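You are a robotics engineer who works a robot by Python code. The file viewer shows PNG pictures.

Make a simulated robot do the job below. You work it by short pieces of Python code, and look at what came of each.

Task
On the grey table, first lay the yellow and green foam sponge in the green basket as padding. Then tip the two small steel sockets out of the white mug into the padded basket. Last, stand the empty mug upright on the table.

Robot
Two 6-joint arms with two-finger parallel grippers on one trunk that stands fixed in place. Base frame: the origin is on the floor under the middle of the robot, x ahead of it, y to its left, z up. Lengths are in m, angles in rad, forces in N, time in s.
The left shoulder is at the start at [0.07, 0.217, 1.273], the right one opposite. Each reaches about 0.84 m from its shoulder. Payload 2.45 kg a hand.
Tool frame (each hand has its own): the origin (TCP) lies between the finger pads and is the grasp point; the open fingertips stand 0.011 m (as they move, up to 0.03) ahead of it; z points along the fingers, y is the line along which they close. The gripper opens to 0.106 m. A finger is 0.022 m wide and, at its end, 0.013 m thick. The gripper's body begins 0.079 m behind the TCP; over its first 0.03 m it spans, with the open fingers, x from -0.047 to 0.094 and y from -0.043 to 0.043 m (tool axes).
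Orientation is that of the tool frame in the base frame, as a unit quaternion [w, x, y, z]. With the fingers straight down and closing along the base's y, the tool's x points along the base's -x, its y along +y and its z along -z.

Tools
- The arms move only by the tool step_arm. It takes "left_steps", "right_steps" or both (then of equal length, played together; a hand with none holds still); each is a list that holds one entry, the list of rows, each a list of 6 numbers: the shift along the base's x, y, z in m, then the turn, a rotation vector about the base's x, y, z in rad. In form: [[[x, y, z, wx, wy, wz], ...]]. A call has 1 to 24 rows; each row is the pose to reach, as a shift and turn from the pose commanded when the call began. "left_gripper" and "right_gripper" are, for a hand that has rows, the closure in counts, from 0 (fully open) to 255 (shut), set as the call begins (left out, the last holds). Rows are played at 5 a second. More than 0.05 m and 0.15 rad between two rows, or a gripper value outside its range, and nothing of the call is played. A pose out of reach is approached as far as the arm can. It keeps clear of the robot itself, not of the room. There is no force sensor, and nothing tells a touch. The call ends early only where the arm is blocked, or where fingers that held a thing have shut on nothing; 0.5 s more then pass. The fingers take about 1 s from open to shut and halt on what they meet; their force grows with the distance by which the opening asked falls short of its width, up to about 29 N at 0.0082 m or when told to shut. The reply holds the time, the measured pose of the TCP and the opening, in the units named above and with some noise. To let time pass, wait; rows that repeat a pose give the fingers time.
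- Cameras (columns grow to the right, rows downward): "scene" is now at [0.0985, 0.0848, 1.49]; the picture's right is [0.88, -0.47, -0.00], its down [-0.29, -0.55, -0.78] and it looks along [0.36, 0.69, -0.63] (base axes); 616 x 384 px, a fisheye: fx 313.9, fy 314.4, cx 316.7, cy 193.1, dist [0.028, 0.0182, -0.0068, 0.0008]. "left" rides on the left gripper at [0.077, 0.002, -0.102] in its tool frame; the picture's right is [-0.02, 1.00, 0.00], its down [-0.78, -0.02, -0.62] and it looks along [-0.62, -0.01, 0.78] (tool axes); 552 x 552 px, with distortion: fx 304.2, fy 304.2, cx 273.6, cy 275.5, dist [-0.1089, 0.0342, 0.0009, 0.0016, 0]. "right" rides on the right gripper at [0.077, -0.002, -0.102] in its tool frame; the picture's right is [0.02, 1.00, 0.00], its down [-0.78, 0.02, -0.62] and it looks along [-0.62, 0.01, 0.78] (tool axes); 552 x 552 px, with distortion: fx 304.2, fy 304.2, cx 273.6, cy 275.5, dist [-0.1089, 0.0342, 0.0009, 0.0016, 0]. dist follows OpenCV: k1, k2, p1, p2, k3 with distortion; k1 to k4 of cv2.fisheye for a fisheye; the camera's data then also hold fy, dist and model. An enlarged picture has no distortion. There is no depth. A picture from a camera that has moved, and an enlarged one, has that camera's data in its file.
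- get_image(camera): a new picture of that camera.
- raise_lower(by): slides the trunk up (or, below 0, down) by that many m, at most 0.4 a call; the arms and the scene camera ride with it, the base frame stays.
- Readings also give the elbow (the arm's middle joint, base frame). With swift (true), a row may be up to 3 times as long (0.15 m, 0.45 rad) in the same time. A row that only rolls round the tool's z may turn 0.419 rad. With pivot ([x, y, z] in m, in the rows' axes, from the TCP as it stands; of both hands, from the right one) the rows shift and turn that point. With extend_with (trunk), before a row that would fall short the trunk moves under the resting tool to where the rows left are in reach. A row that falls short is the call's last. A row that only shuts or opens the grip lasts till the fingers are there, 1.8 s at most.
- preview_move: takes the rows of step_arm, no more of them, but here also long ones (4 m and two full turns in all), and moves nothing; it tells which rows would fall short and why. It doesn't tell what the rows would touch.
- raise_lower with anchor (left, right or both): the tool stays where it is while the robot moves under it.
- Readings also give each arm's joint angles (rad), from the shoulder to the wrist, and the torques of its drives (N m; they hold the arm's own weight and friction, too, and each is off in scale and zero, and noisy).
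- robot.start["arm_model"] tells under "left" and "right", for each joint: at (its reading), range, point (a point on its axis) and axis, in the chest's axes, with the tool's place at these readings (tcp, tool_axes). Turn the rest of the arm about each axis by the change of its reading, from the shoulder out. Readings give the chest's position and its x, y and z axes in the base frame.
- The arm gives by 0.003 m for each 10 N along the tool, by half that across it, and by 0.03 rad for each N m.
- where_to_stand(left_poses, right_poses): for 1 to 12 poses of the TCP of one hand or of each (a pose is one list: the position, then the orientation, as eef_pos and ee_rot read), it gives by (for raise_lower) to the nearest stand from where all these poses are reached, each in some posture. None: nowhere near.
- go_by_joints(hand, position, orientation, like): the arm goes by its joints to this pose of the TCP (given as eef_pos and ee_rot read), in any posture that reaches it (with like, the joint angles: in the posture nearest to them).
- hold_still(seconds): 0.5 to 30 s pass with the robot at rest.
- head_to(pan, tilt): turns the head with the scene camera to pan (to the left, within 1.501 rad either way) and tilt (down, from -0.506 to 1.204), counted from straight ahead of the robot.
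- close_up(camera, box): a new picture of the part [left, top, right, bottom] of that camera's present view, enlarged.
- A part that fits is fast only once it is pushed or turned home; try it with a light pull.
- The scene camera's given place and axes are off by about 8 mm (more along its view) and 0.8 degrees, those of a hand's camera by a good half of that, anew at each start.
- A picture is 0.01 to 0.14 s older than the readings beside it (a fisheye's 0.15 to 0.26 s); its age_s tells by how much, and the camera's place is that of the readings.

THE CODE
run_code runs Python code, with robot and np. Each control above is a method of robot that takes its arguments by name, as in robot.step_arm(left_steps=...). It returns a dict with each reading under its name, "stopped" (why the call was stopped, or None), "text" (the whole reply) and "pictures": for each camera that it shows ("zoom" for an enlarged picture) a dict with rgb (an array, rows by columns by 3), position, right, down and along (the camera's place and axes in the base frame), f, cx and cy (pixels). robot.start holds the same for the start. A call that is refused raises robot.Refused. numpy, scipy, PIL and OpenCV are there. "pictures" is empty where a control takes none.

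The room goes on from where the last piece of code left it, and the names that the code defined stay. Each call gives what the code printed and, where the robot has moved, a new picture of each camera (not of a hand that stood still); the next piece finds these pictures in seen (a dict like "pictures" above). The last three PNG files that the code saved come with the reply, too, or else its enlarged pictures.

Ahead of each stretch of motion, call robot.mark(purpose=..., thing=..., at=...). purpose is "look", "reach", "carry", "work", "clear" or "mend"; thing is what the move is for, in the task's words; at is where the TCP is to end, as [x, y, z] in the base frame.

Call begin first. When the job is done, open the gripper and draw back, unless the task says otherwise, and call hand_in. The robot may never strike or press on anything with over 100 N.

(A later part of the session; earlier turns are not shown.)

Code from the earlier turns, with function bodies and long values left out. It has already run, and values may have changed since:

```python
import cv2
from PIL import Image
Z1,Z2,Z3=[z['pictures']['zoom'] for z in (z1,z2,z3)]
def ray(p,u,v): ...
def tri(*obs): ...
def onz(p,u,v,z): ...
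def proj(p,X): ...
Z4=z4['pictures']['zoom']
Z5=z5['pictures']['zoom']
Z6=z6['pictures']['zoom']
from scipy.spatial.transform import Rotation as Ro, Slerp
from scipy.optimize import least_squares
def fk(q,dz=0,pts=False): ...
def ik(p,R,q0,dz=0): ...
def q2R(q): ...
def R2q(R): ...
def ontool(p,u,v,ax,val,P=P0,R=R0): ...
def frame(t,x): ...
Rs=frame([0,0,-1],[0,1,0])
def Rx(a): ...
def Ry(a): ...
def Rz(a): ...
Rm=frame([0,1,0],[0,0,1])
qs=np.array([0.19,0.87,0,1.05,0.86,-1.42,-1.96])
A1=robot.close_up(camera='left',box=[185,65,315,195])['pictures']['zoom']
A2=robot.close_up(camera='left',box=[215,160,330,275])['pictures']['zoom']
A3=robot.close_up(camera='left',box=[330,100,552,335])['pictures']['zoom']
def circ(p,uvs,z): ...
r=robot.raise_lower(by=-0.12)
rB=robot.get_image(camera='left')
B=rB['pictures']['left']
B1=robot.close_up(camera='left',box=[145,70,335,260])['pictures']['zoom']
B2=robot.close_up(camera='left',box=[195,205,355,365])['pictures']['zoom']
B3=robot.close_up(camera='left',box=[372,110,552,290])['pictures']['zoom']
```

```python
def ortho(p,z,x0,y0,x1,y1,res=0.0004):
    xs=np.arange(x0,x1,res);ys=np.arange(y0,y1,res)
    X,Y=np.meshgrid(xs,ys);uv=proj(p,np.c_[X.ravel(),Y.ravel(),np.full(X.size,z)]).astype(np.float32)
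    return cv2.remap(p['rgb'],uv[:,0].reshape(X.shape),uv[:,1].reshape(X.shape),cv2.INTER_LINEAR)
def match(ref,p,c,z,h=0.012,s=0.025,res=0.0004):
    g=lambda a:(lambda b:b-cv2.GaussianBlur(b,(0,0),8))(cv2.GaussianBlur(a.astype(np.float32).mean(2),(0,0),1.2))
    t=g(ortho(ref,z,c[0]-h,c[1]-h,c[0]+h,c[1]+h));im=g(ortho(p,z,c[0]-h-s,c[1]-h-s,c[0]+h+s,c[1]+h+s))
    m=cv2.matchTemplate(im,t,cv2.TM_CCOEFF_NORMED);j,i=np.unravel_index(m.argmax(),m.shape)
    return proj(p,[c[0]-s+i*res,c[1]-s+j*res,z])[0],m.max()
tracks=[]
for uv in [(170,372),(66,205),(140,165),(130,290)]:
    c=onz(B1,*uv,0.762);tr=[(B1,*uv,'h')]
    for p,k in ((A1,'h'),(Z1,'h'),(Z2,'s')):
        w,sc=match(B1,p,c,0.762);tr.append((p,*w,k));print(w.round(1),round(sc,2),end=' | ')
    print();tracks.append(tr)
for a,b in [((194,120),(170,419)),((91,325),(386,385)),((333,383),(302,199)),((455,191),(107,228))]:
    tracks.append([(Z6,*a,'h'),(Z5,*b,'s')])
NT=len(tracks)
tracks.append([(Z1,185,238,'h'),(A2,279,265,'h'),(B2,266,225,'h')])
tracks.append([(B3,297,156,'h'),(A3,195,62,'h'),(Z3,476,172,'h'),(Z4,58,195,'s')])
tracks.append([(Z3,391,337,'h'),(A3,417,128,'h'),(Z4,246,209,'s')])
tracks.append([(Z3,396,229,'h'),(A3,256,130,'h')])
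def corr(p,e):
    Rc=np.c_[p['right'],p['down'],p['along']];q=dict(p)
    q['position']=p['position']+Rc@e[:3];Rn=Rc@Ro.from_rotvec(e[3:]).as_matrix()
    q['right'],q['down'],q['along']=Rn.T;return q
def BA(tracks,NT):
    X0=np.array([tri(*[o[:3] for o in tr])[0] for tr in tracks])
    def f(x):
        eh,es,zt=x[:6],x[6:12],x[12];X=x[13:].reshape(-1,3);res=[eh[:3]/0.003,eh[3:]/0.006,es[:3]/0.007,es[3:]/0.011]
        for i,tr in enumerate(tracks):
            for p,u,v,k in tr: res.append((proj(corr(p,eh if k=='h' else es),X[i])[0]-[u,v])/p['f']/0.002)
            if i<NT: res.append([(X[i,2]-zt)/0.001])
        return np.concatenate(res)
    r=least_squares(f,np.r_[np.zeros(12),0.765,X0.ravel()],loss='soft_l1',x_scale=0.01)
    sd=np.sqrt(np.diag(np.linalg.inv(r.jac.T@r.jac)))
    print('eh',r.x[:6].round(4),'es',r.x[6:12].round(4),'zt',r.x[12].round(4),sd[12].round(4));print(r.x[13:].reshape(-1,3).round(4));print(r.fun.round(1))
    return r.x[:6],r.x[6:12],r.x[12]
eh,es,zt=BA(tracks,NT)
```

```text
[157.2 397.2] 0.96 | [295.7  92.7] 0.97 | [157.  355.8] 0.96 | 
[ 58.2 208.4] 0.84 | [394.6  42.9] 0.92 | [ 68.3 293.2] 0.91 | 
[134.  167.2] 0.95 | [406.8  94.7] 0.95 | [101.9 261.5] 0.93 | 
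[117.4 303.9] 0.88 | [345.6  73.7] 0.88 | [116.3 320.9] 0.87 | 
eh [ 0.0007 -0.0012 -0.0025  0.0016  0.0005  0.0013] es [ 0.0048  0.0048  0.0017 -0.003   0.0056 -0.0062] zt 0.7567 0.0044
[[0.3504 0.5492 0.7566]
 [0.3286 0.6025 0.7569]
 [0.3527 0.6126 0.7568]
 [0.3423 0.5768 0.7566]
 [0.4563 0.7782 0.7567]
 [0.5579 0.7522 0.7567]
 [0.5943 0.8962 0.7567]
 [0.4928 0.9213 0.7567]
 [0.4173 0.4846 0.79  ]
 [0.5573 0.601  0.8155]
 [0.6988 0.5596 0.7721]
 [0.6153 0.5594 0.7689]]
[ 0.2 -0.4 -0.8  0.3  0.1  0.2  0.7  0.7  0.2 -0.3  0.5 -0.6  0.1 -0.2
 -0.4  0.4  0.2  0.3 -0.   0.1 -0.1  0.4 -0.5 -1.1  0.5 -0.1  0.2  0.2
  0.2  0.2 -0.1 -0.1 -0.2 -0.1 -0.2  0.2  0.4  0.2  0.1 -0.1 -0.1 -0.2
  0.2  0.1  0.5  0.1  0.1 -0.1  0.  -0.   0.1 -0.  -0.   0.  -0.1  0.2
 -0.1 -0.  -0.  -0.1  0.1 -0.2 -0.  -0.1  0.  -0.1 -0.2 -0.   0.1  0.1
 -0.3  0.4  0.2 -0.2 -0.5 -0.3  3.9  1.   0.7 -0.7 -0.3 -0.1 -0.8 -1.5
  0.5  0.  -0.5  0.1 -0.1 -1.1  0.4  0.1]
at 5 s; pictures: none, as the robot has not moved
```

```python
H=lambda p:corr(p,eh); C=lambda p:corr(p,es)
for z in (0.845,0.85,0.855):
    print(z,circ(H(Z1),[(141,255),(289,255),(215,174),(215,337)],z),circ(H(A2),[(105,312),(449,312),(278,160),(278,465)],z),circ(H(B2),[(88,315),(437,318),(264,187),(262,446)],z),circ(C(Z2),[(256,248),(434,260),(340,184),(350,325)],z))
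for z in (0.785,0.79,0.795):
    print(z,[onz(H(A1),u,v,z)[:2] for u,v in [(245,120),(495,120),(266,430),(483,430),(370,82),(370,457)]])
    print(z,[onz(H(B1),u,v,z)[:2] for u,v in [(241,128),(492,128),(269,415),(475,415),(367,90),(370,436)]])
    print(z,[onz(H(Z1),u,v,z)[:2] for u,v in [(425,172),(412,295),(297,173),(297,297),(438,232)]])
print('bottom edge',onz(H(B1),367,79,0.758),onz(H(A1),370,73,0.758))
print('basket inner rim corners')
for a,b in [((470,211),(86,153)),((446,436),(272,84)),((105,440),(542,312)),((78,215),(338,419))]: print(tri((H(Z3),*a),(C(Z4),*b)))
for z in (0.85,0.86):
    print('rim inner',z,[onz(H(Z3),u,v,z)[:2] for u,v in [(110,211),(440,206),(125,445),(425,441),(85,320),(463,320)]])
    print('rim outer',z,[onz(H(Z3),u,v,z)[:2] for u,v in [(110,189),(440,184),(125,458),(425,455),(61,320),(486,320)]])
    print('A3 rim inner',[onz(H(A3),u,v,z)[:2] for u,v in [(300,96),(520,94),(215,195),(185,300),(160,511),(480,370)]])
print('floor',[onz(H(Z3),u,v,0.769)[:2] for u,v in [(116,380),(433,377),(97,215),(449,210)]],[onz(H(A3),u,v,0.769)[:2] for u,v in [(497,105),(345,400)]])
print('handle',tri((H(Z1),80,250),(C(Z2),432,412)),tri((H(Z1),95,252),(C(Z2),418,372)))
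print('table edge',[onz(H(B),u,v,0.757) for u,v in [(0,237),(200,274),(390,308)]])
```

```text
0.845 (array([0.4184, 0.4992]), 0.0402) (array([0.4176, 0.4975]), 0.04) (array([0.4169, 0.4954]), 0.0409) (array([0.4216, 0.503 ]), 0.0401)
0.85 (array([0.4174, 0.499 ]), 0.0399) (array([0.4176, 0.5003]), 0.0394) (array([0.417, 0.5  ]), 0.0397) (array([0.4192, 0.4996]), 0.0398)
0.855 (array([0.4165, 0.4988]), 0.0395) (array([0.4178, 0.5031]), 0.0387) (array([0.4171, 0.5047]), 0.0386) (array([0.4166, 0.4964]), 0.0395)
0.785 [array([0.388, 0.626]), array([0.4521, 0.6247]), array([0.3872, 0.5477]), array([0.4518, 0.5464]), array([0.4202, 0.6335]), array([0.418 , 0.5391])]
0.785 [array([0.3874, 0.6257]), array([0.4513, 0.6245]), array([0.3866, 0.5463]), array([0.4514, 0.545 ]), array([0.4197, 0.6334]), array([0.4182, 0.5384])]
0.785 [array([0.3874, 0.6222]), array([0.4524, 0.6242]), array([0.3862, 0.5489]), array([0.4519, 0.5535]), array([0.4182, 0.6346])]
0.79 [array([0.3885, 0.6265]), array([0.4517, 0.6252]), array([0.3877, 0.5493]), array([0.4514, 0.548 ]), array([0.4203, 0.6339]), array([0.418 , 0.5408])]
0.79 [array([0.3882, 0.6265]), array([0.4507, 0.6253]), array([0.3874, 0.5488]), array([0.4508, 0.5475]), array([0.4198, 0.634 ]), array([0.4183, 0.541 ])]
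0.79 [array([0.3868, 0.621 ]), array([0.4513, 0.6229]), array([0.3856, 0.5483]), array([0.4508, 0.5528]), array([0.4174, 0.6333])]
0.795 [array([0.389, 0.627]), array([0.4512, 0.6257]), array([0.3882, 0.5509]), array([0.451 , 0.5496]), array([0.4203, 0.6343]), array([0.4181, 0.5425])]
0.795 [array([0.3889, 0.6273]), array([0.4501, 0.626 ]), array([0.3881, 0.5512]), array([0.4501, 0.5499]), array([0.4198, 0.6346]), array([0.4184, 0.5436])]
0.795 [array([0.3861, 0.6198]), array([0.4501, 0.6217]), array([0.385 , 0.5476]), array([0.4497, 0.5521]), array([0.4165, 0.632 ])]
bottom edge [0.4195 0.6328 0.758 ] [0.42   0.6334 0.758 ]
basket inner rim corners
(array([0.5643, 0.5889, 0.8615]), [0.0014, 0.0014])
(array([0.7328, 0.5926, 0.8532]), [0.0004, 0.0004])
(array([0.7278, 0.3557, 0.8568]), [0.0005, 0.0005])
(array([0.5655, 0.3568, 0.8536]), [0.0019, 0.0019])
rim inner 0.85 [array([0.5631, 0.3765]), array([0.5645, 0.5736]), array([0.7382, 0.3677]), array([0.7396, 0.5788]), array([0.6371, 0.3522]), array([0.6428, 0.5954])]
rim outer 0.85 [array([0.5494, 0.378 ]), array([0.5508, 0.5724]), array([0.7497, 0.3665]), array([0.7521, 0.5798]), array([0.6367, 0.3367]), array([0.6431, 0.6102])]
A3 rim inner [array([0.5869, 0.5946]), array([0.6759, 0.5935]), array([0.5638, 0.5544]), array([0.5637, 0.502 ]), array([0.5859, 0.3513]), array([0.7315, 0.4569])]
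rim inner 0.86 [array([0.5587, 0.3781]), array([0.5601, 0.5717]), array([0.7307, 0.3694]), array([0.7321, 0.5769]), array([0.6314, 0.3542]), array([0.6369, 0.5932])]
rim outer 0.86 [array([0.5452, 0.3796]), array([0.5466, 0.5705]), array([0.742 , 0.3683]), array([0.7443, 0.5779]), array([0.631, 0.339]), array([0.6373, 0.6077])]
A3 rim inner [array([0.5813, 0.5969]), array([0.6672, 0.5958]), array([0.559 , 0.5581]), array([0.5589, 0.5075]), array([0.5803, 0.3619]), array([0.7209, 0.4639])]
floor [array([0.7365, 0.353 ]), array([0.7395, 0.5957]), array([0.6018, 0.3543]), array([0.6038, 0.5949])] [array([0.7372, 0.5694]), array([0.7358, 0.3759])]
handle (array([0.4161, 0.4243, 0.8275]), [0.0009, 0.0009]) (array([0.4137, 0.4339, 0.8456]), [0.0006, 0.0006])
table edge [array([0.1215, 0.5117, 0.757 ]), array([0.336 , 0.4558, 0.757 ]), array([0.5608, 0.398 , 0.757 ])]
at 5 s; pictures: none, as the robot has not moved
```

```python
last=rB if 'left_eef_pos' in rB else r
def pose(r): return np.array(r['left_eef_pos']),q2R(r['left_ee_rot'])
def rows_of(poses,base):
    p0,R0_=base
    return [[float(v) for v in np.r_[np.array(p)-p0,Ro.from_matrix(R@R0_.T).as_rotvec()]] for p,R in poses]
def ease(n):
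    s=np.arange(1,n+1)/n;return s*s*(3-2*s)
def line(a,b,n):
    sl=Slerp([0,1],Ro.from_matrix([a[1],b[1]]))
    return [(np.array(a[0])+(np.array(b[0])-a[0])*s,sl(s).as_matrix()) for s in ease(n)]
def play(poses,base,grip=None):
    global last,cmd
    kw={} if grip is None else dict(left_gripper=int(grip))
    last=robot.step_arm(left_steps=[rows_of(poses,base)],**kw)
    cmd=(np.array(poses[-1][0],float),poses[-1][1])
    p,R=pose(last)
    print('stopped',last['stopped'],'t',last['t'],'pos',p,'err',(p-cmd[0]).round(4),Ro.from_matrix(R@cmd[1].T).as_rotvec().round(3),'w',last['left_width'],'q',last['left_joint angles'],'tq',last['left_joint torques'])
    return last
cmd=pose(last)
robot.mark(purpose='reach',thing='yellow and green foam sponge',at=[0.4193,0.587,0.789])
play(line(cmd,([0.4193,0.587,0.789],Rs),7),cmd,grip=40);
```

```text
stopped None t 7.4 pos [0.4167 0.5868 0.7885] err [-0.0026 -0.0002 -0.0005] [-0.004 -0.001  0.001] w 0.0887 q [0.045, 1.161, 0.0, 1.333, 1.164, -1.517, -1.785] tq [8.78, 15.56, -0.14, 2.83, 0.13, 0.04, 0.01]
at 7 s; pictures: scene, left
```

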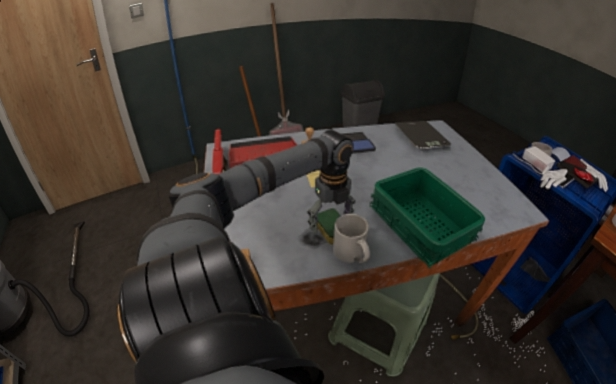

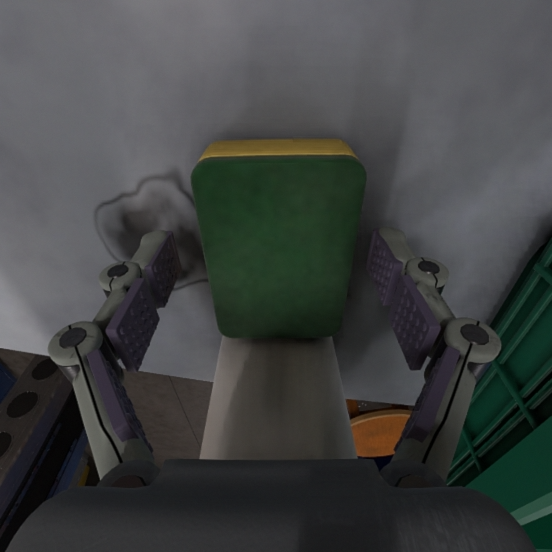

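```python
P,R=pose(last);L=seen['left']
G=robot.close_up(camera='scene',box=[290,180,380,270])['pictures']['zoom']
for uv,y in (((378,228),0.0443),((172,231),-0.0443)):
    a=ontool(H(L),*uv,1,y,P,R);print(a,P+R@a)
for z in (0.783,0.787,0.791): print([onz(H(L),u,v,z)[:2] for u,v in [(191,180),(367,178),(218,325),(343,325),(280,155),(280,338)]])
print(proj(C(G),[P+R@[0,-0.05,0.011],P+R@[0,-0.05,0.02],[0.387,0.587,0.757],[0.387,0.587,0.787]]))
```

```text
[0.0178 0.0443 0.0072] [0.460985   0.60463205 0.78128706]
[ 0.0154 -0.0443  0.0125] [0.37239607 0.60208411 0.77587233]
[array([0.3871, 0.6276]), array([0.4523, 0.627 ]), array([0.3868, 0.5489]), array([0.4528, 0.5474]), array([0.4202, 0.6358]), array([0.4194, 0.5378])]
[array([0.3883, 0.6291]), array([0.4511, 0.6285]), array([0.3879, 0.5533]), array([0.4516, 0.5518]), array([0.4201, 0.6369]), array([0.4194, 0.5426])]
[array([0.3894, 0.6306]), array([0.4498, 0.63  ]), array([0.3891, 0.5577]), array([0.4503, 0.5562]), array([0.4201, 0.6381]), array([0.4194, 0.5474])]
[[165.5334264  341.98576302]
 [165.5697362  358.13935281]
 [210.13355166 360.370966  ]
 [211.29148344 306.8600931 ]]
at 7 s; pictures: 024_zoom.png
```

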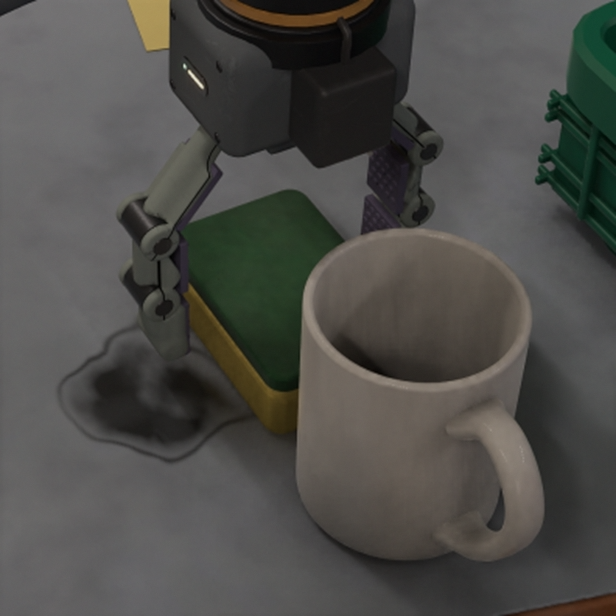

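```python
cmd=(np.array([0.4172,0.5866,0.7892]),Rs)
play([([0.4192,0.5872,0.788],Rs)],cmd,grip=122);
```

```text
stopped None t 8.3 pos [0.4172 0.5867 0.7886] err [-0.002  -0.0005  0.0006] [-0.006  0.     0.001] w 0.0561 q [0.072, 1.14, 0.0, 1.318, 1.14, -1.534, -1.799] tq [9.06, 14.02, -0.03, 2.26, -0.01, -0.09, -0.03]
at 8 s; pictures: scene, left
```

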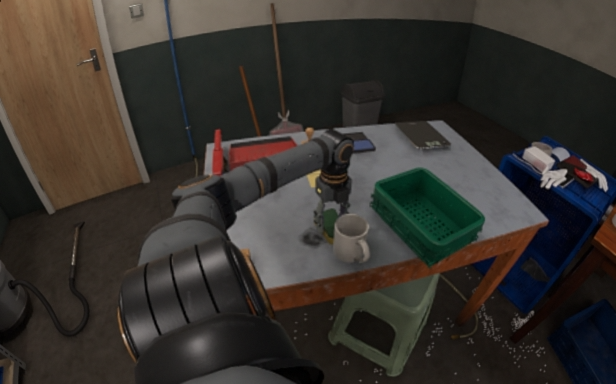

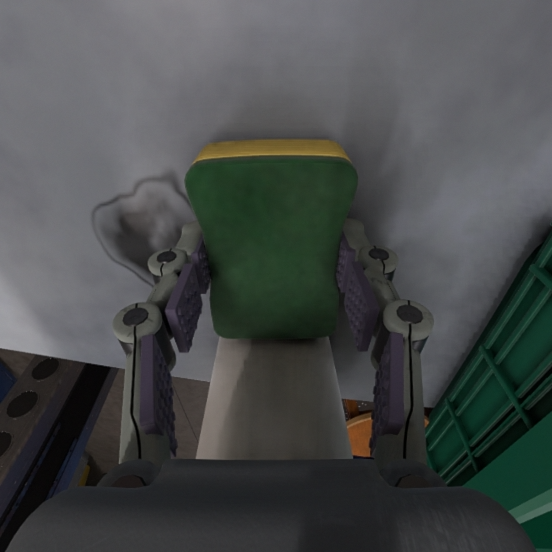

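```python
from scipy.interpolate import PchipInterpolator
DZ=-0.12
def spline(way,n,wr=0.25):
    Ps=np.array([w[0] for w in way],float);Rr=Ro.from_matrix([w[1] for w in way])
    d=np.linalg.norm(np.diff(Ps,axis=0),axis=1);a=(Rr[1:]*Rr[:-1].inv()).magnitude()
    s=np.r_[0,np.cumsum(np.hypot(d,wr*a))];s/=s[-1]
    f=PchipInterpolator(s,Ps);sl=Slerp(s,Rr)
    v=np.minimum(1,np.minimum(np.arange(n)+0.7,n-np.arange(n)-0.4)/3);u=np.clip(np.cumsum(v)/v.sum(),0,1)
    return [(f(x),sl(x).as_matrix()) for x in u]
def check(poses,base=None,q=None,show=True):
    q=np.array(last['left_joint angles']) if q is None else q;pv=cmd if base is None else base;ok=True
    for p,R in poses:
        q,e=ik(p,R,q,DZ);dp=np.linalg.norm(p-pv[0]);da=Ro.from_matrix(R@pv[1].T).magnitude();pv=(p,R)
        ok&=e<0.001 and dp<0.05 and da<0.15
        if show: print(np.round(p,3),q.round(2),round(e,4),round(dp,3),round(da,3))
    return ok
Rp=Ry(-6)@Rs
path=spline([cmd,([0.420,0.590,0.805],Rs),([0.426,0.588,0.865],Rs),([0.46,0.575,0.912],Ry(-1)@Rs),([0.54,0.525,0.925],Ry(-3.5)@Rs),([0.615,0.484,0.92],Ry(-5.5)@Rs),([0.64,0.477,0.895],Rp)],14)
ok=check(path);pv=robot.preview_move(left_steps=[rows_of(path,cmd)]);print(ok,pv['text'])
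print(ik([0.642,0.477,0.803],Rp,qs,DZ))
```

```text
[0.419 0.589 0.795] [ 0.12  1.12  0.    1.3   1.11 -1.56 -1.82] 0.0 0.007 0.0
[0.42  0.59  0.813] [ 0.12  1.15  0.    1.31  1.14 -1.59 -1.8 ] 0.0 0.018 0.0
[0.423 0.589 0.842] [ 0.14  1.2   0.    1.34  1.18 -1.63 -1.78] 0.0 0.029 0.0
[0.428 0.587 0.872] [ 0.2   1.22  0.    1.36  1.19 -1.69 -1.77] 0.0 0.03 0.002
[0.445 0.581 0.901] [ 0.36  1.14  0.    1.34  1.08 -1.82 -1.79] 0.0 0.035 0.009
[0.467 0.571 0.914] [ 0.51  1.03  0.    1.3   0.93 -1.91 -1.82] 0.0 0.028 0.011
[0.493 0.556 0.921] [ 0.63  0.92  0.    1.26  0.79 -1.96 -1.84] 0.0 0.03 0.014
[0.52  0.537 0.924] [ 0.73  0.81  0.    1.2   0.66 -1.98 -1.86] 0.0 0.034 0.014
[0.548 0.52  0.925] [ 0.82  0.72  0.    1.13  0.55 -1.97 -1.88] 0.0 0.032 0.014
[0.576 0.503 0.924] [ 0.91  0.63  0.    1.04  0.44 -1.93 -1.9 ] 0.0 0.033 0.013
[0.604 0.489 0.922] [ 1.    0.55  0.    0.91  0.35 -1.88 -1.91] 0.0 0.031 0.013
[0.625 0.481 0.915] [ 1.07  0.5   0.    0.78  0.28 -1.8  -1.93] 0.0 0.023 0.009
[0.636 0.478 0.901] [ 1.11  0.48  0.    0.67  0.25 -1.73 -1.94] 0.0 0.018 0.004
[0.64  0.477 0.895] [ 1.13  0.47  0.    0.62  0.24 -1.7  -1.95] 0.0 0.007 0.002
True every row is in reach
(array([ 1.2219609 ,  0.43230506,  0.        ,  0.1903983 ,  0.18948542,
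       -1.34680908, -2.00642611]), np.float64(0.00041082518906049466))
at 8 s; pictures: scene
```

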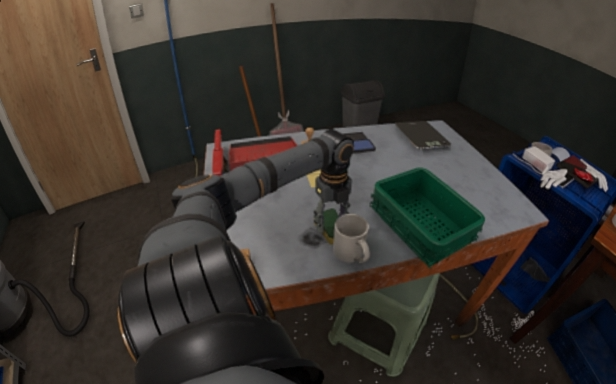

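```python
Rp=Ry(-7)@Rs
path=spline([cmd,([0.420,0.590,0.805],Rs),([0.426,0.588,0.865],Rs),([0.46,0.575,0.912],Ry(-1.5)@Rs),([0.54,0.525,0.922],Ry(-4.5)@Rs),([0.615,0.482,0.918],Ry(-6.5)@Rs),([0.638,0.473,0.895],Rp)],14)
ok=check(path,show=False);pv=robot.preview_move(left_steps=[rows_of(path+line(path[-1],([0.638,0.473,0.802],Rp),5),cmd)]);print(ok,pv['text'])
print(ik([0.638,0.473,0.803],Rp,qs,DZ))
if ok and 'every row' in pv['text']:
    robot.mark(purpose='carry',thing='yellow and green foam sponge',at=[0.638,0.473,0.804])
    play(path,cmd)
```

```text
True every row is in reach
(array([ 1.03560709,  0.44574067,  0.        ,  0.50829528,  0.26802201,
       -1.47415696, -1.95904602]), np.float64(2.537864162735328e-10))
stopped None t 11.7 pos [0.6382 0.4728 0.895 ] err [ 0.0002 -0.0002  0.    ] [-0.001  0.002 -0.001] w 0.056 q [1.042, 0.487, 0.0, 0.784, 0.293, -1.751, -1.913] tq [19.1, 4.3, -0.14, 7.27, 0.18, 0.17, 0.01]
at 12 s; pictures: scene, left
```

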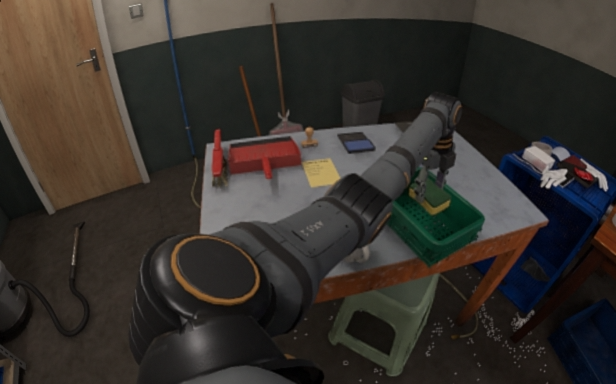

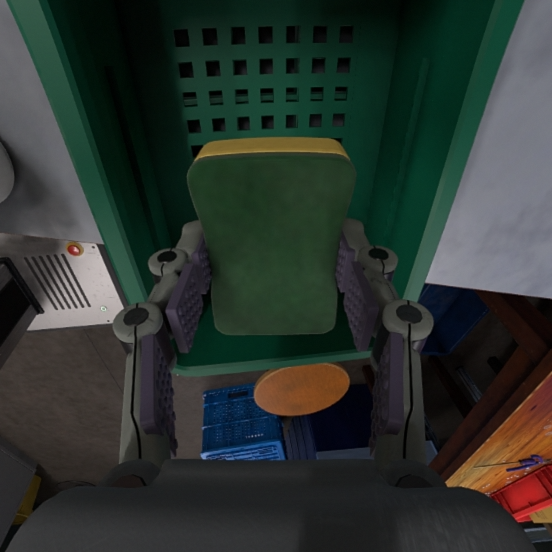

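```python
L=seen['left'];LB=L
print(tri((H(L),346,34),(H(A3),417,128)),tri((H(L),346,34),(H(Z3),391,337)))
print(tri((H(L),210,36),(H(A3),256,130)),tri((H(L),210,36),(H(Z3),396,229)))
print('rim',[onz(H(L),u,v,0.856)[:2] for u,v in [(62,50),(122,225),(482,50),(432,215),(270,366)]])
```

```text
(array([0.7016, 0.56  , 0.7694]), [0.0016, 0.0016]) (array([0.7022, 0.5612, 0.7707]), [0.0, 0.0])
(array([0.6166, 0.5604, 0.7673]), [0.0015, 0.0015]) (array([0.6175, 0.5608, 0.7673]), [0.0009, 0.0009])
rim [array([0.566 , 0.5571]), array([0.5665, 0.4823]), array([0.7358, 0.5536]), array([0.7359, 0.4742]), array([0.6389, 0.3499])]
at 12 s; pictures: none, as the robot has not moved
```

```python
robot.mark(purpose='carry',thing='yellow and green foam sponge',at=[0.640,0.472,0.803])
path=line(cmd,([0.640,0.472,0.803],Rp),6)
if check(path):
    play(path,cmd)
    if last['stopped'] is None and np.linalg.norm(pose(last)[0]-cmd[0])<0.004:
        robot.mark(purpose='clear',thing='yellow and green foam sponge',at=[0.640,0.472,0.803])
        play([cmd],cmd,grip=70)
```

```text
[0.638 0.473 0.888] [ 1.07  0.47  0.    0.71  0.27 -1.7  -1.93] 0.0 0.007 0.0
[0.639 0.473 0.871] [ 1.05  0.47  0.    0.68  0.27 -1.66 -1.93] 0.0 0.017 0.0
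[0.639 0.472 0.849] [ 1.04  0.46  0.    0.64  0.27 -1.61 -1.94] 0.0 0.022 0.0
[0.639 0.472 0.827] [ 1.04  0.45  0.    0.58  0.27 -1.54 -1.95] 0.0 0.022 0.0
[0.64  0.472 0.81 ] [ 1.05  0.44  0.    0.51  0.26 -1.49 -1.96] 0.0 0.017 0.0
[0.64  0.472 0.803] [ 1.05  0.44  0.    0.48  0.26 -1.46 -1.96] 0.0 0.007 0.0
stopped None t 13.5 pos [0.6411 0.4726 0.8043] err [0.0011 0.0006 0.0013] [-0.001  0.002 -0.001] w 0.0565 q [1.004, 0.452, 0.0, 0.576, 0.283, -1.51, -1.946] tq [17.73, 3.79, -0.17, 5.86, 0.05, 0.16, -0.01]
stopped None t 14.3 pos [0.6392 0.4725 0.8041] err [-0.0008  0.0005  0.0011] [-0.003 -0.005 -0.   ] w 0.0771 q [0.99, 0.456, 0.0, 0.597, 0.297, -1.513, -1.944] tq [19.26, 4.34, -0.13, 7.29, 0.06, 0.15, 0.02]
at 14 s; pictures: scene, left
```

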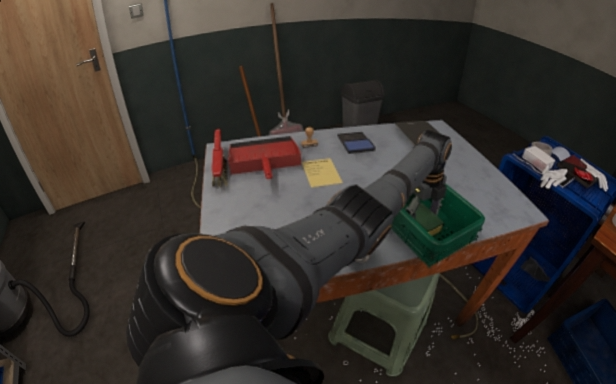

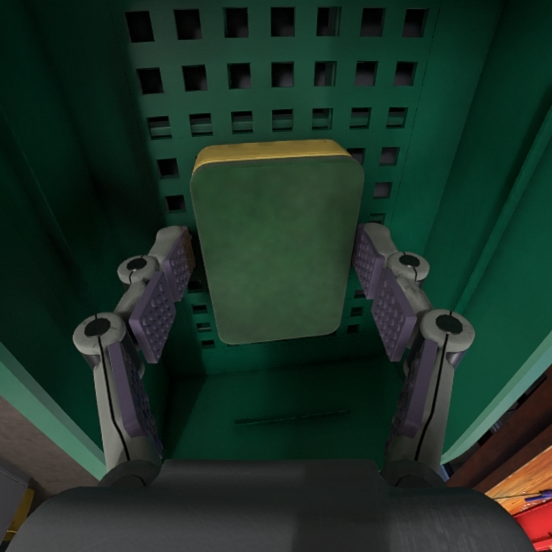

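```python
L=seen['left'];print('sponge',[onz(H(L),u,v,0.799)[:2] for u,v in [(191,185),(363,175),(215,333),(342,322),(275,157),(280,340)]])
up=([0.632,0.470,0.895],Rp)
p1=line(cmd,up,5)
pre=([0.4175,0.425,0.822],Rm)
p2=spline([p1[-1],([0.60,0.458,0.92],Ry(-7)@Rx(14)@Rs),([0.52,0.435,0.925],Ry(-4)@Rx(43)@Rs),([0.445,0.418,0.895],Ry(-1)@Rx(70)@Rs),([0.421,0.417,0.85],Rx(85)@Rs),pre],18)
ok=check(p1+p2)
print(ok,robot.preview_move(left_steps=[rows_of(p1+p2+[([0.4175,0.495,0.807],Rm)],cmd)])['text'])
```

```text
sponge [array([0.6126, 0.5132]), array([0.676 , 0.5125]), array([0.6101, 0.4343]), array([0.6775, 0.4318]), array([0.6428, 0.521 ]), array([0.6438, 0.4229])]
[0.639 0.472 0.813] [ 1.04  0.45  0.    0.54  0.27 -1.5  -1.95] 0.0 0.01 0.0
[0.637 0.471 0.835] [ 1.02  0.46  0.    0.64  0.28 -1.58 -1.93] 0.0 0.023 0.0
[0.635 0.471 0.863] [ 1.01  0.47  0.    0.72  0.29 -1.67 -1.92] 0.0 0.027 0.0
[0.633 0.47  0.885] [ 1.03  0.48  0.    0.78  0.29 -1.73 -1.91] 0.0 0.023 0.0
[0.632 0.47  0.895] [ 1.03  0.48  0.    0.79  0.29 -1.75 -1.91] 0.0 0.01 0.0
[0.629 0.469 0.898] [ 1.    0.48  0.    0.85  0.28 -1.77 -1.89] 0.0 0.005 0.025
[0.622 0.466 0.906] [ 0.95  0.48  0.    0.98  0.24 -1.82 -1.86] 0.0 0.011 0.06
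[0.609 0.461 0.917] [ 0.88  0.46  0.    1.14  0.17 -1.89 -1.83] 0.0 0.017 0.095
[0.594 0.456 0.921] [ 0.8   0.44  0.    1.28  0.07 -1.93 -1.82] 0.0 0.016 0.106
[0.578 0.451 0.922] [ 0.73  0.41  0.    1.41 -0.05 -1.97 -1.83] 0.0 0.017 0.107
[0.561 0.446 0.924] [ 0.66  0.37  0.    1.52 -0.19 -2.   -1.85] 0.0 0.018 0.107
[0.543 0.441 0.925] [ 0.59  0.32  0.    1.61 -0.35 -2.01 -1.89] 0.0019 0.018 0.107
[0.526 0.437 0.925] [ 0.52  0.27  0.    1.69 -0.52 -2.01 -1.94] 0.0003 0.018 0.107
[0.509 0.432 0.924] [ 0.45  0.21  0.    1.76 -0.68 -1.98 -1.98] 0.0 0.018 0.106
[0.491 0.427 0.92 ] [ 0.37  0.15  0.    1.81 -0.84 -1.93 -2.01] 0.0 0.019 0.105
[0.473 0.423 0.913] [ 0.28  0.09  0.    1.86 -1.   -1.85 -2.02] 0.0 0.02 0.105
[0.457 0.419 0.904] [ 0.2   0.03  0.    1.87 -1.15 -1.77 -2.  ] 0.0 0.019 0.105
[0.443 0.418 0.894] [ 0.13 -0.02  0.    1.86 -1.28 -1.69 -1.95] 0.0 0.017 0.105
[0.432 0.417 0.879] [ 0.06 -0.04  0.    1.83 -1.39 -1.63 -1.87] 0.0 0.018 0.101
[0.424 0.417 0.86 ] [ 0.01 -0.06  0.    1.75 -1.49 -1.59 -1.76] 0.0 0.021 0.101
[0.419 0.418 0.841] [-0.01 -0.05  0.    1.66 -1.57 -1.57 -1.65] 0.0 0.019 0.078
[0.418 0.423 0.827] [-0.01 -0.03  0.    1.6  -1.59 -1.57 -1.58] 0.0 0.014 0.041
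[0.418 0.425 0.822] [-0.01 -0.03  0.    1.57 -1.6  -1.57 -1.56] 0.0 0.006 0.015
False left hand would fall short: row 12 (row 12: joint 5 at its end (1 is at the shoulder); short by 0.011 m and 0.052 rad; another posture of the arm reaches the last pose; with extend_with the robot looks for a place from which the rows are in reach)
at 14 s; pictures: scene
```

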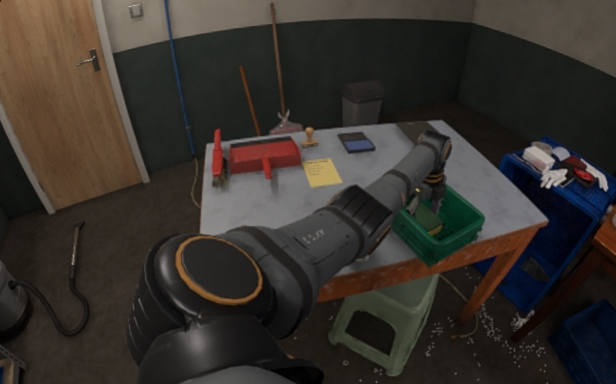

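```python
p2=spline([p1[-1],([0.60,0.458,0.915],Ry(-10)@Rx(14)@Rs),([0.52,0.435,0.92],Ry(-13)@Rx(43)@Rs),([0.445,0.418,0.892],Ry(-6)@Rx(70)@Rs),([0.421,0.417,0.85],Ry(-1)@Rx(85)@Rs),pre],17)
ok=check(p1+p2,show=False)
pv=robot.preview_move(left_steps=[rows_of(p1+p2+[([0.4175,0.495,0.807],Rm)],cmd)])['text'];print(ok,pv)
if ok and 'every row' in pv:
    robot.mark(purpose='clear',thing='yellow and green foam sponge',at=[0.632,0.470,0.895])
    play(p1,cmd)
    if last['stopped'] is None:
        LS=robot.get_image(camera='left')['pictures']['left'];Image.fromarray(LS['rgb']).save('sponge_in.png')
        robot.mark(purpose='reach',thing='white mug',at=[0.4175,0.495,0.807])
        play(p2,cmd,grip=0)
```

```text
True every row is in reach
stopped None t 15.9 pos [0.6315 0.4727 0.8973] err [-0.0005  0.0027  0.0023] [-0.003 -0.005  0.001] w 0.0771 q [1.004, 0.499, 0.0, 0.852, 0.325, -1.778, -1.895] tq [19.62, 4.41, -0.18, 6.71, 0.05, 0.03, -0.06]
stopped None t 20.4 pos [0.4167 0.4248 0.8217] err [-0.0008 -0.0002 -0.0003] [-0.002 -0.004 -0.006] w 0.1061 q [-0.031, -0.03, 0.0, 1.599, -1.599, -1.562, -1.56] tq [9.38, 0.31, -0.09, 6.98, -1.35, -0.12, 0.01]
at 20 s; pictures: scene, left, sponge_in.png
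```

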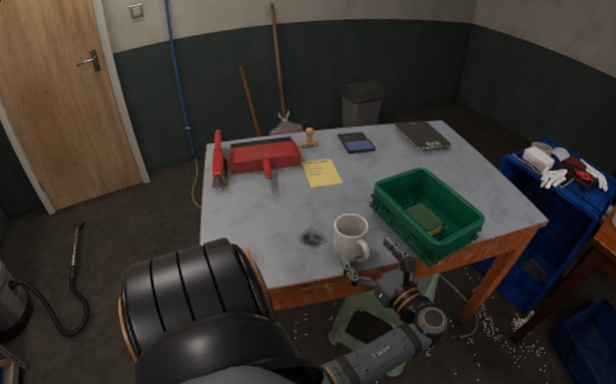

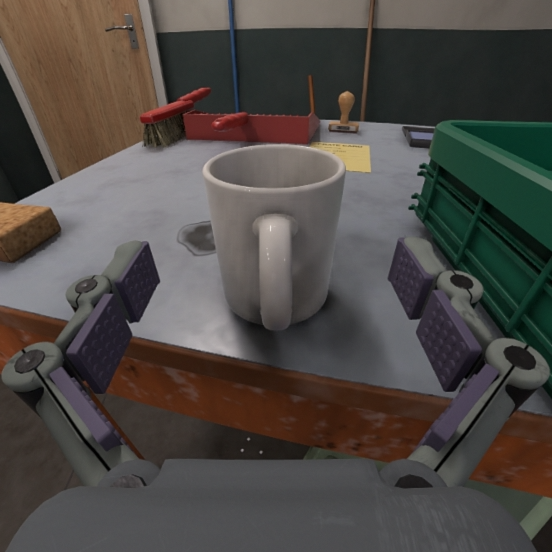

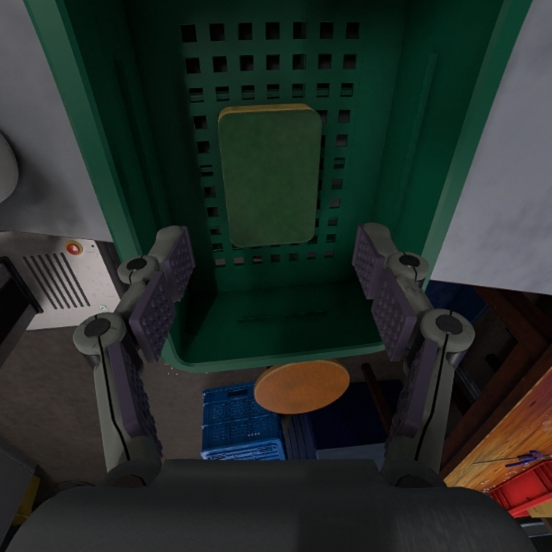

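```python
L=seen['left'];P,R=pose(last)
for z in (0.848,0.851,0.854): print(z,circ(H(L),[(203,168),(346,167),(275,143.5),(275,193)],z))
G=robot.close_up(camera='scene',box=[320,205,440,325])['pictures']['zoom']
M1=robot.close_up(camera='left',box=[170,130,380,340])['pictures']['zoom']
print('TCP in scene',proj(C(G),[P,P+R@[0,0,-0.079],P+R@[0.011,0.053,0.011],[0.4175,0.4243,0.82],[0.4175,0.4995,0.851]]))
print('sponge',[onz(H(LS),u,v,0.799)[:2] for u,v in [(218,122),(322,120),(229,238),(315,234),(270,109),(272,245)]])
```

```text
0.848 (array([0.4193, 0.4941]), 0.0408)
0.851 (array([0.4193, 0.4847]), 0.0386)
0.854 (array([0.4192, 0.4754]), 0.0364)
TCP in scene [[222.02911685 235.34273217]
 [324.281965   358.97300756]
 [299.90255867 166.79608461]
 [223.61043594 237.75140279]
 [143.88973979  94.33235   ]]
sponge [array([0.6125, 0.5147]), array([0.6769, 0.5128]), array([0.6108, 0.4325]), array([0.6774, 0.4296]), array([0.6443, 0.5204]), array([0.6434, 0.4228])]
at 20 s; pictures: 042_zoom.png, 043_zoom.png
```

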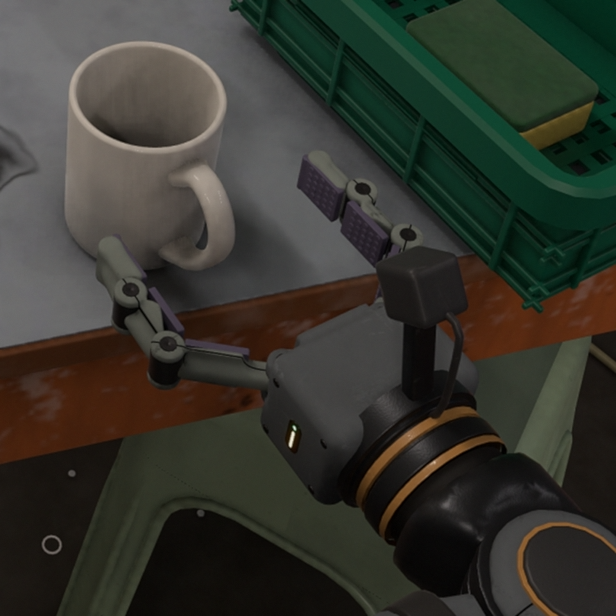

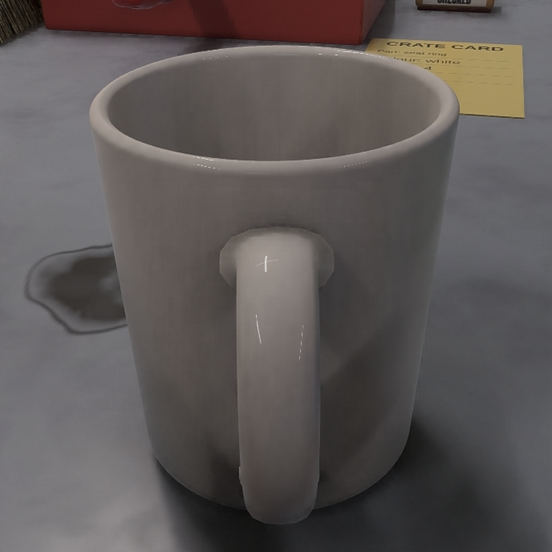

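```python
def sil(p,a,b,Rr=0.0398):
    o,d1=ray(p,*a);o,d2=ray(p,*b);a1=np.arctan2(d1[1],d1[0]);a2=np.arctan2(d2[1],d2[0]);m=(a1+a2)/2
    return (o[:2]+Rr/np.sin(abs(a1-a2)/2)*np.array([np.cos(m),np.sin(m)])).round(4)
print(sil(H(M1),(90,120),(459,105)),sil(H(M1),(122,300),(431,300)),sil(H(M1),(147,440),(411,440)))
print('scene',[circ(C(G),[(68,95),(227,100),(140,43),(152,152)],z) for z in (0.848,0.851)])
tr2=[list(t) for t in tracks]
tr2[5].append((M1,524,117,'h'));tr2[6].append((M1,522,44,'h'));tr2[7].append((M1,366,38,'h'))
c=np.array([0.3504,0.5492,0.757]);w,sc=match(H(B1),H(M1),c,0.757,h=0.008,s=0.015);print(w,sc);tr2[0].append((M1,*w,'h'))
c=np.array([0.3286,0.6025,0.757]);w,sc=match(H(B1),H(M1),c,0.757,h=0.012,s=0.015);print(w,sc);tr2[1].append((M1,*w,'h'))
tr2[10].append((LB,346,34,'h'));tr2[11].append((LB,210,36,'h'))
eh2,es2,zt2=BA(tr2,NT)
H2=lambda p:corr(p,eh2);C2=lambda p:corr(p,es2)
print(sil(H2(M1),(90,120),(459,105)))
for z in (0.847,0.85):
    print(z,circ(H2(Z1),[(141,255),(289,255),(215,174),(215,337)],z),circ(H2(A2),[(105,312),(449,312),(278,160),(278,465)],z),circ(H2(B2),[(88,315),(437,318),(264,187),(262,446)],z),circ(H2(M1),[(90,115),(459,105),(275,45),(275,171)],z),circ(C2(Z2),[(256,248),(434,260),(340,184),(350,325)],z))
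print('handle',tri((H2(Z1),80,250),(C2(Z2),432,412)))
```

```text
[0.4191 0.494 ] [0.419  0.4963] [0.4189 0.4988]
scene [(array([0.4205, 0.5006]), 0.0397), (array([0.4186, 0.4981]), 0.0394)]
[ 79.60900661 330.58172494] 0.9468264
[ 50.36129084 256.02309724] 0.9320289
eh [-0.0017 -0.0033  0.0008  0.0025  0.0068 -0.0039] es [ 0.0054  0.0068  0.0004 -0.0045  0.003  -0.0106] zt 0.7521 0.0007
[[0.3494 0.5485 0.7521]
 [0.3273 0.6016 0.7523]
 [0.3511 0.6119 0.7523]
 [0.341  0.576  0.7521]
 [0.4538 0.7786 0.7521]
 [0.5571 0.7533 0.752 ]
 [0.5929 0.8983 0.7521]
 [0.4885 0.922  0.7519]
 [0.4167 0.4843 0.7856]
 [0.5562 0.6017 0.811 ]
 [0.7006 0.5614 0.7659]
 [0.6156 0.5611 0.7633]]
[-0.6 -1.1  0.3  0.4  1.1 -0.7  0.8  1.   0.1 -0.4  0.3 -1.   0.4 -0.3
 -0.5  0.6  0.3  0.2  0.1  0.  -0.1  0.   0.   1.  -0.7 -0.9  0.5 -0.
  0.2  0.4  0.2 -0.6 -0.1  0.2  0.2 -0.2 -0.3  0.1 -0.1 -0.1  0.4  0.2
  0.2  0.1 -0.2 -0.3  0.4  0.2  0.2  0.1  0.1 -0.  -0.   0.  -0.1  0.
  0.  -0.2  0.8  0.4 -0.3 -0.8 -0.  -0.1 -0.3  1.2  0.3 -0.5 -1.4  0.1
 -0.  -0.2 -0.7 -0.8  0.1  1.1 -0.4 -0.2  0.2 -0.1 -0.4  0.5  0.4 -0.3
 -0.4 -0.4  3.8  1.4  0.7 -0.7 -0.6  0.  -1.1 -0.6  1.9 -0.4 -0.3  0.2
 -0.4  0.2  0.1 -0.7  1.  -0.8 -0.2  0.5]
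[0.4174 0.4979]
0.847 (array([0.4168, 0.4984]), 0.0398) (array([0.417 , 0.5008]), 0.0392) (array([0.4161, 0.5008]), 0.0395) (array([0.4174, 0.5001]), 0.0406) (array([0.4179, 0.4986]), 0.0399)
0.85 (array([0.4162, 0.4982]), 0.0396) (array([0.4171, 0.5025]), 0.0388) (array([0.4162, 0.5036]), 0.0388) (array([0.4175, 0.4908]), 0.0385) (array([0.4164, 0.4966]), 0.0397)
handle (array([0.4162, 0.4238, 0.8229]), [0.0008, 0.0008])
at 20 s; pictures: none, as the robot has not moved
```

```python
eh,es,zt=eh2,es2,zt2
GP=np.array([0.4174,0.494,0.801])
robot.mark(purpose='reach',thing='white mug',at=GP.tolist())
play(line(cmd,(GP,Rm),5),cmd)
L=robot.get_image(camera='left')['pictures']['left'];Image.fromarray(L['rgb']).save('mug_open.png')
if last['stopped'] is None and np.linalg.norm(pose(last)[0]-cmd[0])<0.004:
    play([cmd],cmd,grip=255)
G=robot.close_up(camera='scene',box=[315,200,415,300])['pictures']['zoom'];Image.fromarray(G['rgb']).save('mug_grip.png')
```

```text
stopped None t 21.8 pos [0.4175 0.4938 0.8007] err [ 0.0001 -0.0002 -0.0003] [-0.002 -0.004 -0.006] w 0.1061 q [-0.017, 0.173, 0.0, 1.503, -1.396, -1.552, -1.478] tq [8.61, 4.22, 0.01, 7.03, -1.24, -0.09, -0.05]
stopped None t 23.1 pos [0.4176 0.494  0.8007] err [ 0.0002  0.     -0.0003] [-0.002  0.    -0.01 ] w 0.0761 q [-0.019, 0.175, 0.0, 1.504, -1.395, -1.552, -1.484] tq [7.97, 3.74, -0.11, 6.55, -1.2, -0.44, -0.04]
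at 23 s; pictures: scene, left, mug_open.png, mug_grip.png
```

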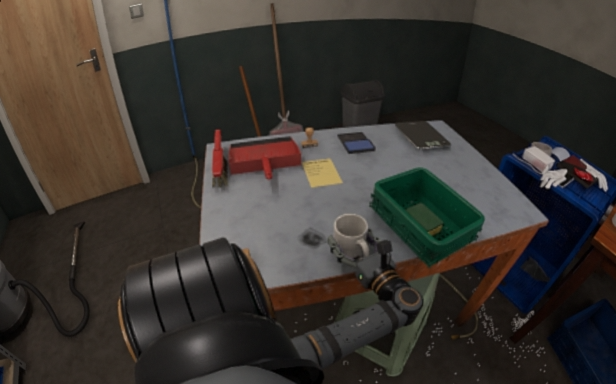

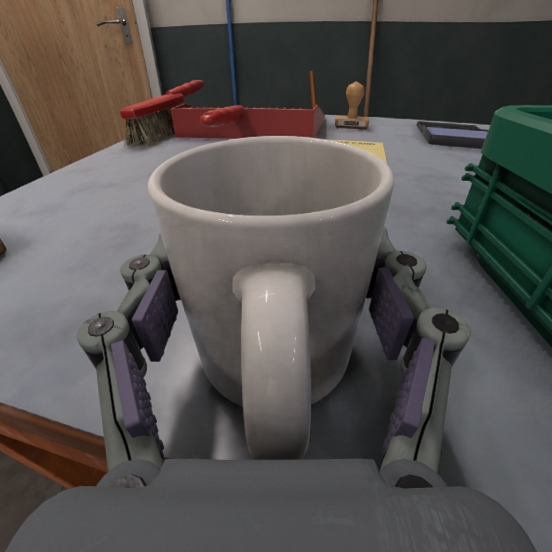

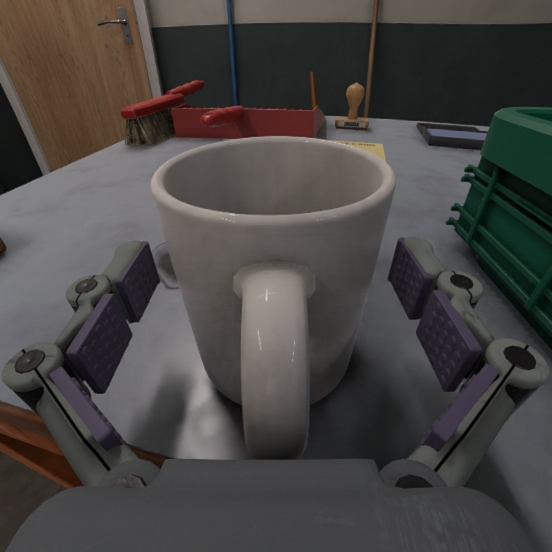

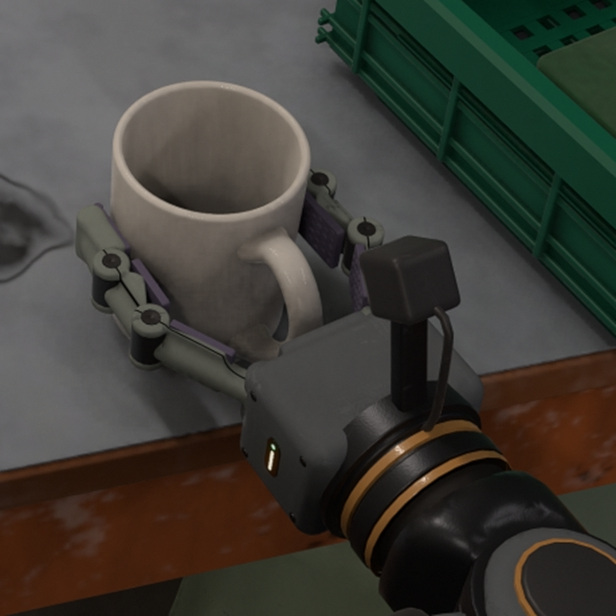

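```python
print('sponge',[onz(H(LS),u,v,0.795)[:2] for u,v in [(218,122),(322,120),(229,238),(315,234),(270,109),(272,245)]])
for a,b in [((470,211),(86,153)),((446,436),(272,84)),((105,440),(542,312)),((78,215),(338,419))]: print(tri((H(Z3),*a),(C(Z4),*b)))
print('rim',[onz(H(LB),u,v,0.852)[:2] for u,v in [(62,50),(122,225),(482,50),(432,215),(270,366)]])
MUGREF=seen['left']['rgb'].copy()
ang=np.linspace(0,2*np.pi,36,endpoint=False)
mugpts=np.array([[x,0.04*np.sin(a),0.005+0.04*np.cos(a)] for x in np.linspace(-0.0485,0.0465,8) for a in ang])
grip=np.array([[x,y,z] for x in (-0.013,0.013) for y in (-0.06,0.06) for z in (0.02,-0.02,-0.05)]+[[x,y,z] for x in (-0.047,0.02,0.11) for y in (-0.045,0,0.045) for z in (-0.079,-0.11,-0.14)]+[[0.055*np.cos(a),0.055*np.sin(a),z] for a in ang[::3] for z in (-0.17,-0.22,-0.27)])
boxes=[([0.54,0.33,0.75],[0.566,0.61,0.854]),([0.735,0.33,0.75],[0.755,0.61,0.854]),([0.54,0.33,0.75],[0.755,0.354,0.854]),([0.54,0.593,0.75],[0.755,0.612,0.854]),([0.61,0.42,0.76],[0.678,0.522,0.797])]
def clear(p,R,pts):
    X=p+pts@R.T
    return round(min(float(np.linalg.norm(np.maximum(0,np.maximum(np.array(a)-X,X-np.array(b))),axis=1).min()) for a,b in boxes),3)
def pour(th,lip,sg=28,ps=4):
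    T=Rz(ps)@Rx(-th);R=T@Rz(-sg)@Rm
    return (np.array(lip)-T@[0,0.04,0.0465]-R@[0,0,0.005],R)
carry=spline([cmd,(GP+[0.001,0,0.04],Rm),([0.44,0.485,0.905],Rz(-8)@Rm),([0.51,0.46,0.935],Rx(-12)@Rz(-17)@Rm),([0.595,0.425,0.938],Rz(2)@Rx(-38)@Rz(-25)@Rm),([0.636,0.405,0.932],Rz(4)@Rx(-62)@Rz(-28)@Rm),pour(85,[0.645,0.446,0.874])],22)
def lipz(th): return np.interp(th,[85,90,100,110,118,150],[0.874,0.867,0.850,0.835,0.829,0.829])
tip=[pour(th,[0.645,0.446,lipz(th)]) for th in (90,95,100,105,110,115,120,125,130,135,140,145)]
print(check(carry+tip))
print([(clear(p,R,mugpts),clear(p,R,grip)) for p,R in carry+tip])
print(robot.preview_move(left_steps=[rows_of(carry+[tip[4],tip[-1]],cmd)])['text'])
```

```text
sponge [array([0.6112, 0.5143]), array([0.6756, 0.5129]), array([0.6102, 0.4321]), array([0.6768, 0.4297]), array([0.643 , 0.5202]), array([0.6428, 0.4227])]
(array([0.5633, 0.5893, 0.8577]), [0.0016, 0.0016])
(array([0.7327, 0.5945, 0.8486]), [0.0002, 0.0002])
(array([0.7301, 0.3571, 0.8513]), [0.0002, 0.0002])
(array([0.5668, 0.3572, 0.8487]), [0.0022, 0.0022])
rim [array([0.5644, 0.5562]), array([0.5655, 0.4816]), array([0.7341, 0.5541]), array([0.7349, 0.4747]), array([0.6389, 0.3497])]
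[0.417 0.494 0.808] [-0.    0.17  0.    1.5  -1.4  -1.56 -1.5 ] 0.0 0.007 0.0
[0.418 0.494 0.826] [-0.01  0.18  0.    1.56 -1.39 -1.57 -1.55] 0.0 0.018 0.0
[0.42  0.494 0.852] [-0.02  0.2   0.    1.66 -1.37 -1.57 -1.63] 0.0 0.026 0.021
[0.427 0.49  0.881] [-0.04  0.22  0.    1.76 -1.35 -1.54 -1.72] 0.0 0.03 0.055
[0.438 0.486 0.903] [-0.03  0.22  0.    1.83 -1.33 -1.5  -1.79] 0.0 0.025 0.055
[0.454 0.48  0.916] [-0.    0.22  0.    1.87 -1.26 -1.48 -1.85] 0.0 0.021 0.071
[0.476 0.472 0.927] [ 0.06  0.2   0.    1.88 -1.2  -1.46 -1.92] 0.0 0.025 0.077
[0.499 0.464 0.933] [ 0.12  0.18  0.    1.87 -1.13 -1.44 -1.97] 0.0 0.025 0.077
[0.519 0.457 0.936] [ 0.18  0.17  0.    1.85 -1.06 -1.45 -2.  ] 0.0 0.021 0.083
[0.538 0.449 0.937] [ 0.25  0.16  0.    1.82 -0.97 -1.47 -2.01] 0.0 0.02 0.095
[0.556 0.442 0.937] [ 0.32  0.15  0.    1.79 -0.88 -1.5  -2.02] 0.0 0.02 0.095
[0.574 0.434 0.938] [ 0.38  0.16  0.    1.75 -0.79 -1.53 -2.01] 0.0 0.019 0.095
[0.589 0.428 0.938] [ 0.44  0.17  0.    1.72 -0.69 -1.56 -2.  ] 0.0 0.017 0.095
[0.603 0.422 0.938] [ 0.49  0.19  0.    1.68 -0.58 -1.59 -1.97] 0.0 0.015 0.104
[0.616 0.416 0.937] [ 0.55  0.21  0.    1.64 -0.46 -1.62 -1.92] 0.0 0.014 0.111
[0.627 0.41  0.935] [ 0.59  0.24  0.    1.59 -0.34 -1.64 -1.87] 0.0 0.013 0.111
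[0.635 0.406 0.933] [ 0.62  0.27  0.    1.56 -0.22 -1.66 -1.81] 0.0 0.009 0.111
[0.64  0.402 0.929] [ 0.64  0.31  0.    1.53 -0.07 -1.67 -1.75] 0.0 0.007 0.117
[0.643 0.399 0.924] [ 0.66  0.36  0.    1.5   0.08 -1.67 -1.69] 0.0 0.007 0.119
[0.646 0.397 0.919] [ 0.67  0.4   0.    1.47  0.21 -1.65 -1.65] 0.0 0.006 0.103
[0.646 0.396 0.916] [ 0.66  0.43  0.    1.46  0.29 -1.64 -1.62] 0.0 0.004 0.063
[0.646 0.396 0.914] [ 0.66  0.44  0.    1.45  0.32 -1.63 -1.61] 0.0 0.001 0.024
[0.646 0.399 0.911] [ 0.66  0.49  0.    1.42  0.45 -1.61 -1.58] 0.0 0.005 0.087
[0.646 0.403 0.907] [ 0.66  0.53  0.    1.38  0.57 -1.58 -1.56] 0.0 0.006 0.087
[0.645 0.408 0.902] [ 0.66  0.57  0.    1.34  0.68 -1.54 -1.56] 0.0 0.007 0.087
[0.645 0.412 0.897] [ 0.66  0.61  0.    1.28  0.8  -1.51 -1.56] 0.0 0.006 0.087
[0.645 0.417 0.893] [ 0.66  0.64  0.    1.22  0.91 -1.47 -1.58] 0.0 0.007 0.087
[0.644 0.423 0.891] [ 0.67  0.66  0.    1.15  1.01 -1.45 -1.6 ] 0.0 0.005 0.087
[0.644 0.428 0.891] [ 0.69  0.68  0.    1.08  1.11 -1.44 -1.64] 0.0 0.005 0.087
[0.644 0.433 0.892] [ 0.71  0.69  0.    0.99  1.2  -1.44 -1.67] 0.0 0.006 0.087
[0.643 0.439 0.893] [ 0.75  0.7   0.    0.89  1.28 -1.45 -1.72] 0.0 0.006 0.087
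[0.643 0.444 0.893] [ 0.8   0.7   0.    0.77  1.34 -1.47 -1.77] 0.0 0.006 0.087
[0.642 0.45  0.893] [ 0.87  0.7   0.    0.62  1.39 -1.49 -1.84] 0.0 0.006 0.087
[0.642 0.456 0.893] [ 1.02  0.69  0.    0.35  1.38 -1.52 -1.96] 0.0 0.006 0.087
True
[(0.083, 0.063), (0.082, 0.062), (0.08, 0.06), (0.073, 0.053), (0.061, 0.053), (0.047, 0.054), (0.033, 0.052), (0.028, 0.052), (0.025, 0.058), (0.022, 0.069), (0.02, 0.063), (0.02, 0.053), (0.022, 0.048), (0.028, 0.045), (0.036, 0.041), (0.043, 0.04), (0.034, 0.041), (0.026, 0.041), (0.018, 0.041), (0.013, 0.039), (0.012, 0.034), (0.012, 0.033), (0.013, 0.032), (0.013, 0.031), (0.013, 0.031), (0.013, 0.031), (0.014, 0.029), (0.018, 0.027), (0.025, 0.024), (0.032, 0.015), (0.032, 0.005), (0.032, 0.0), (0.032, 0.0), (0.032, 0.0)]
every row is in reach
at 23 s; pictures: scene
```

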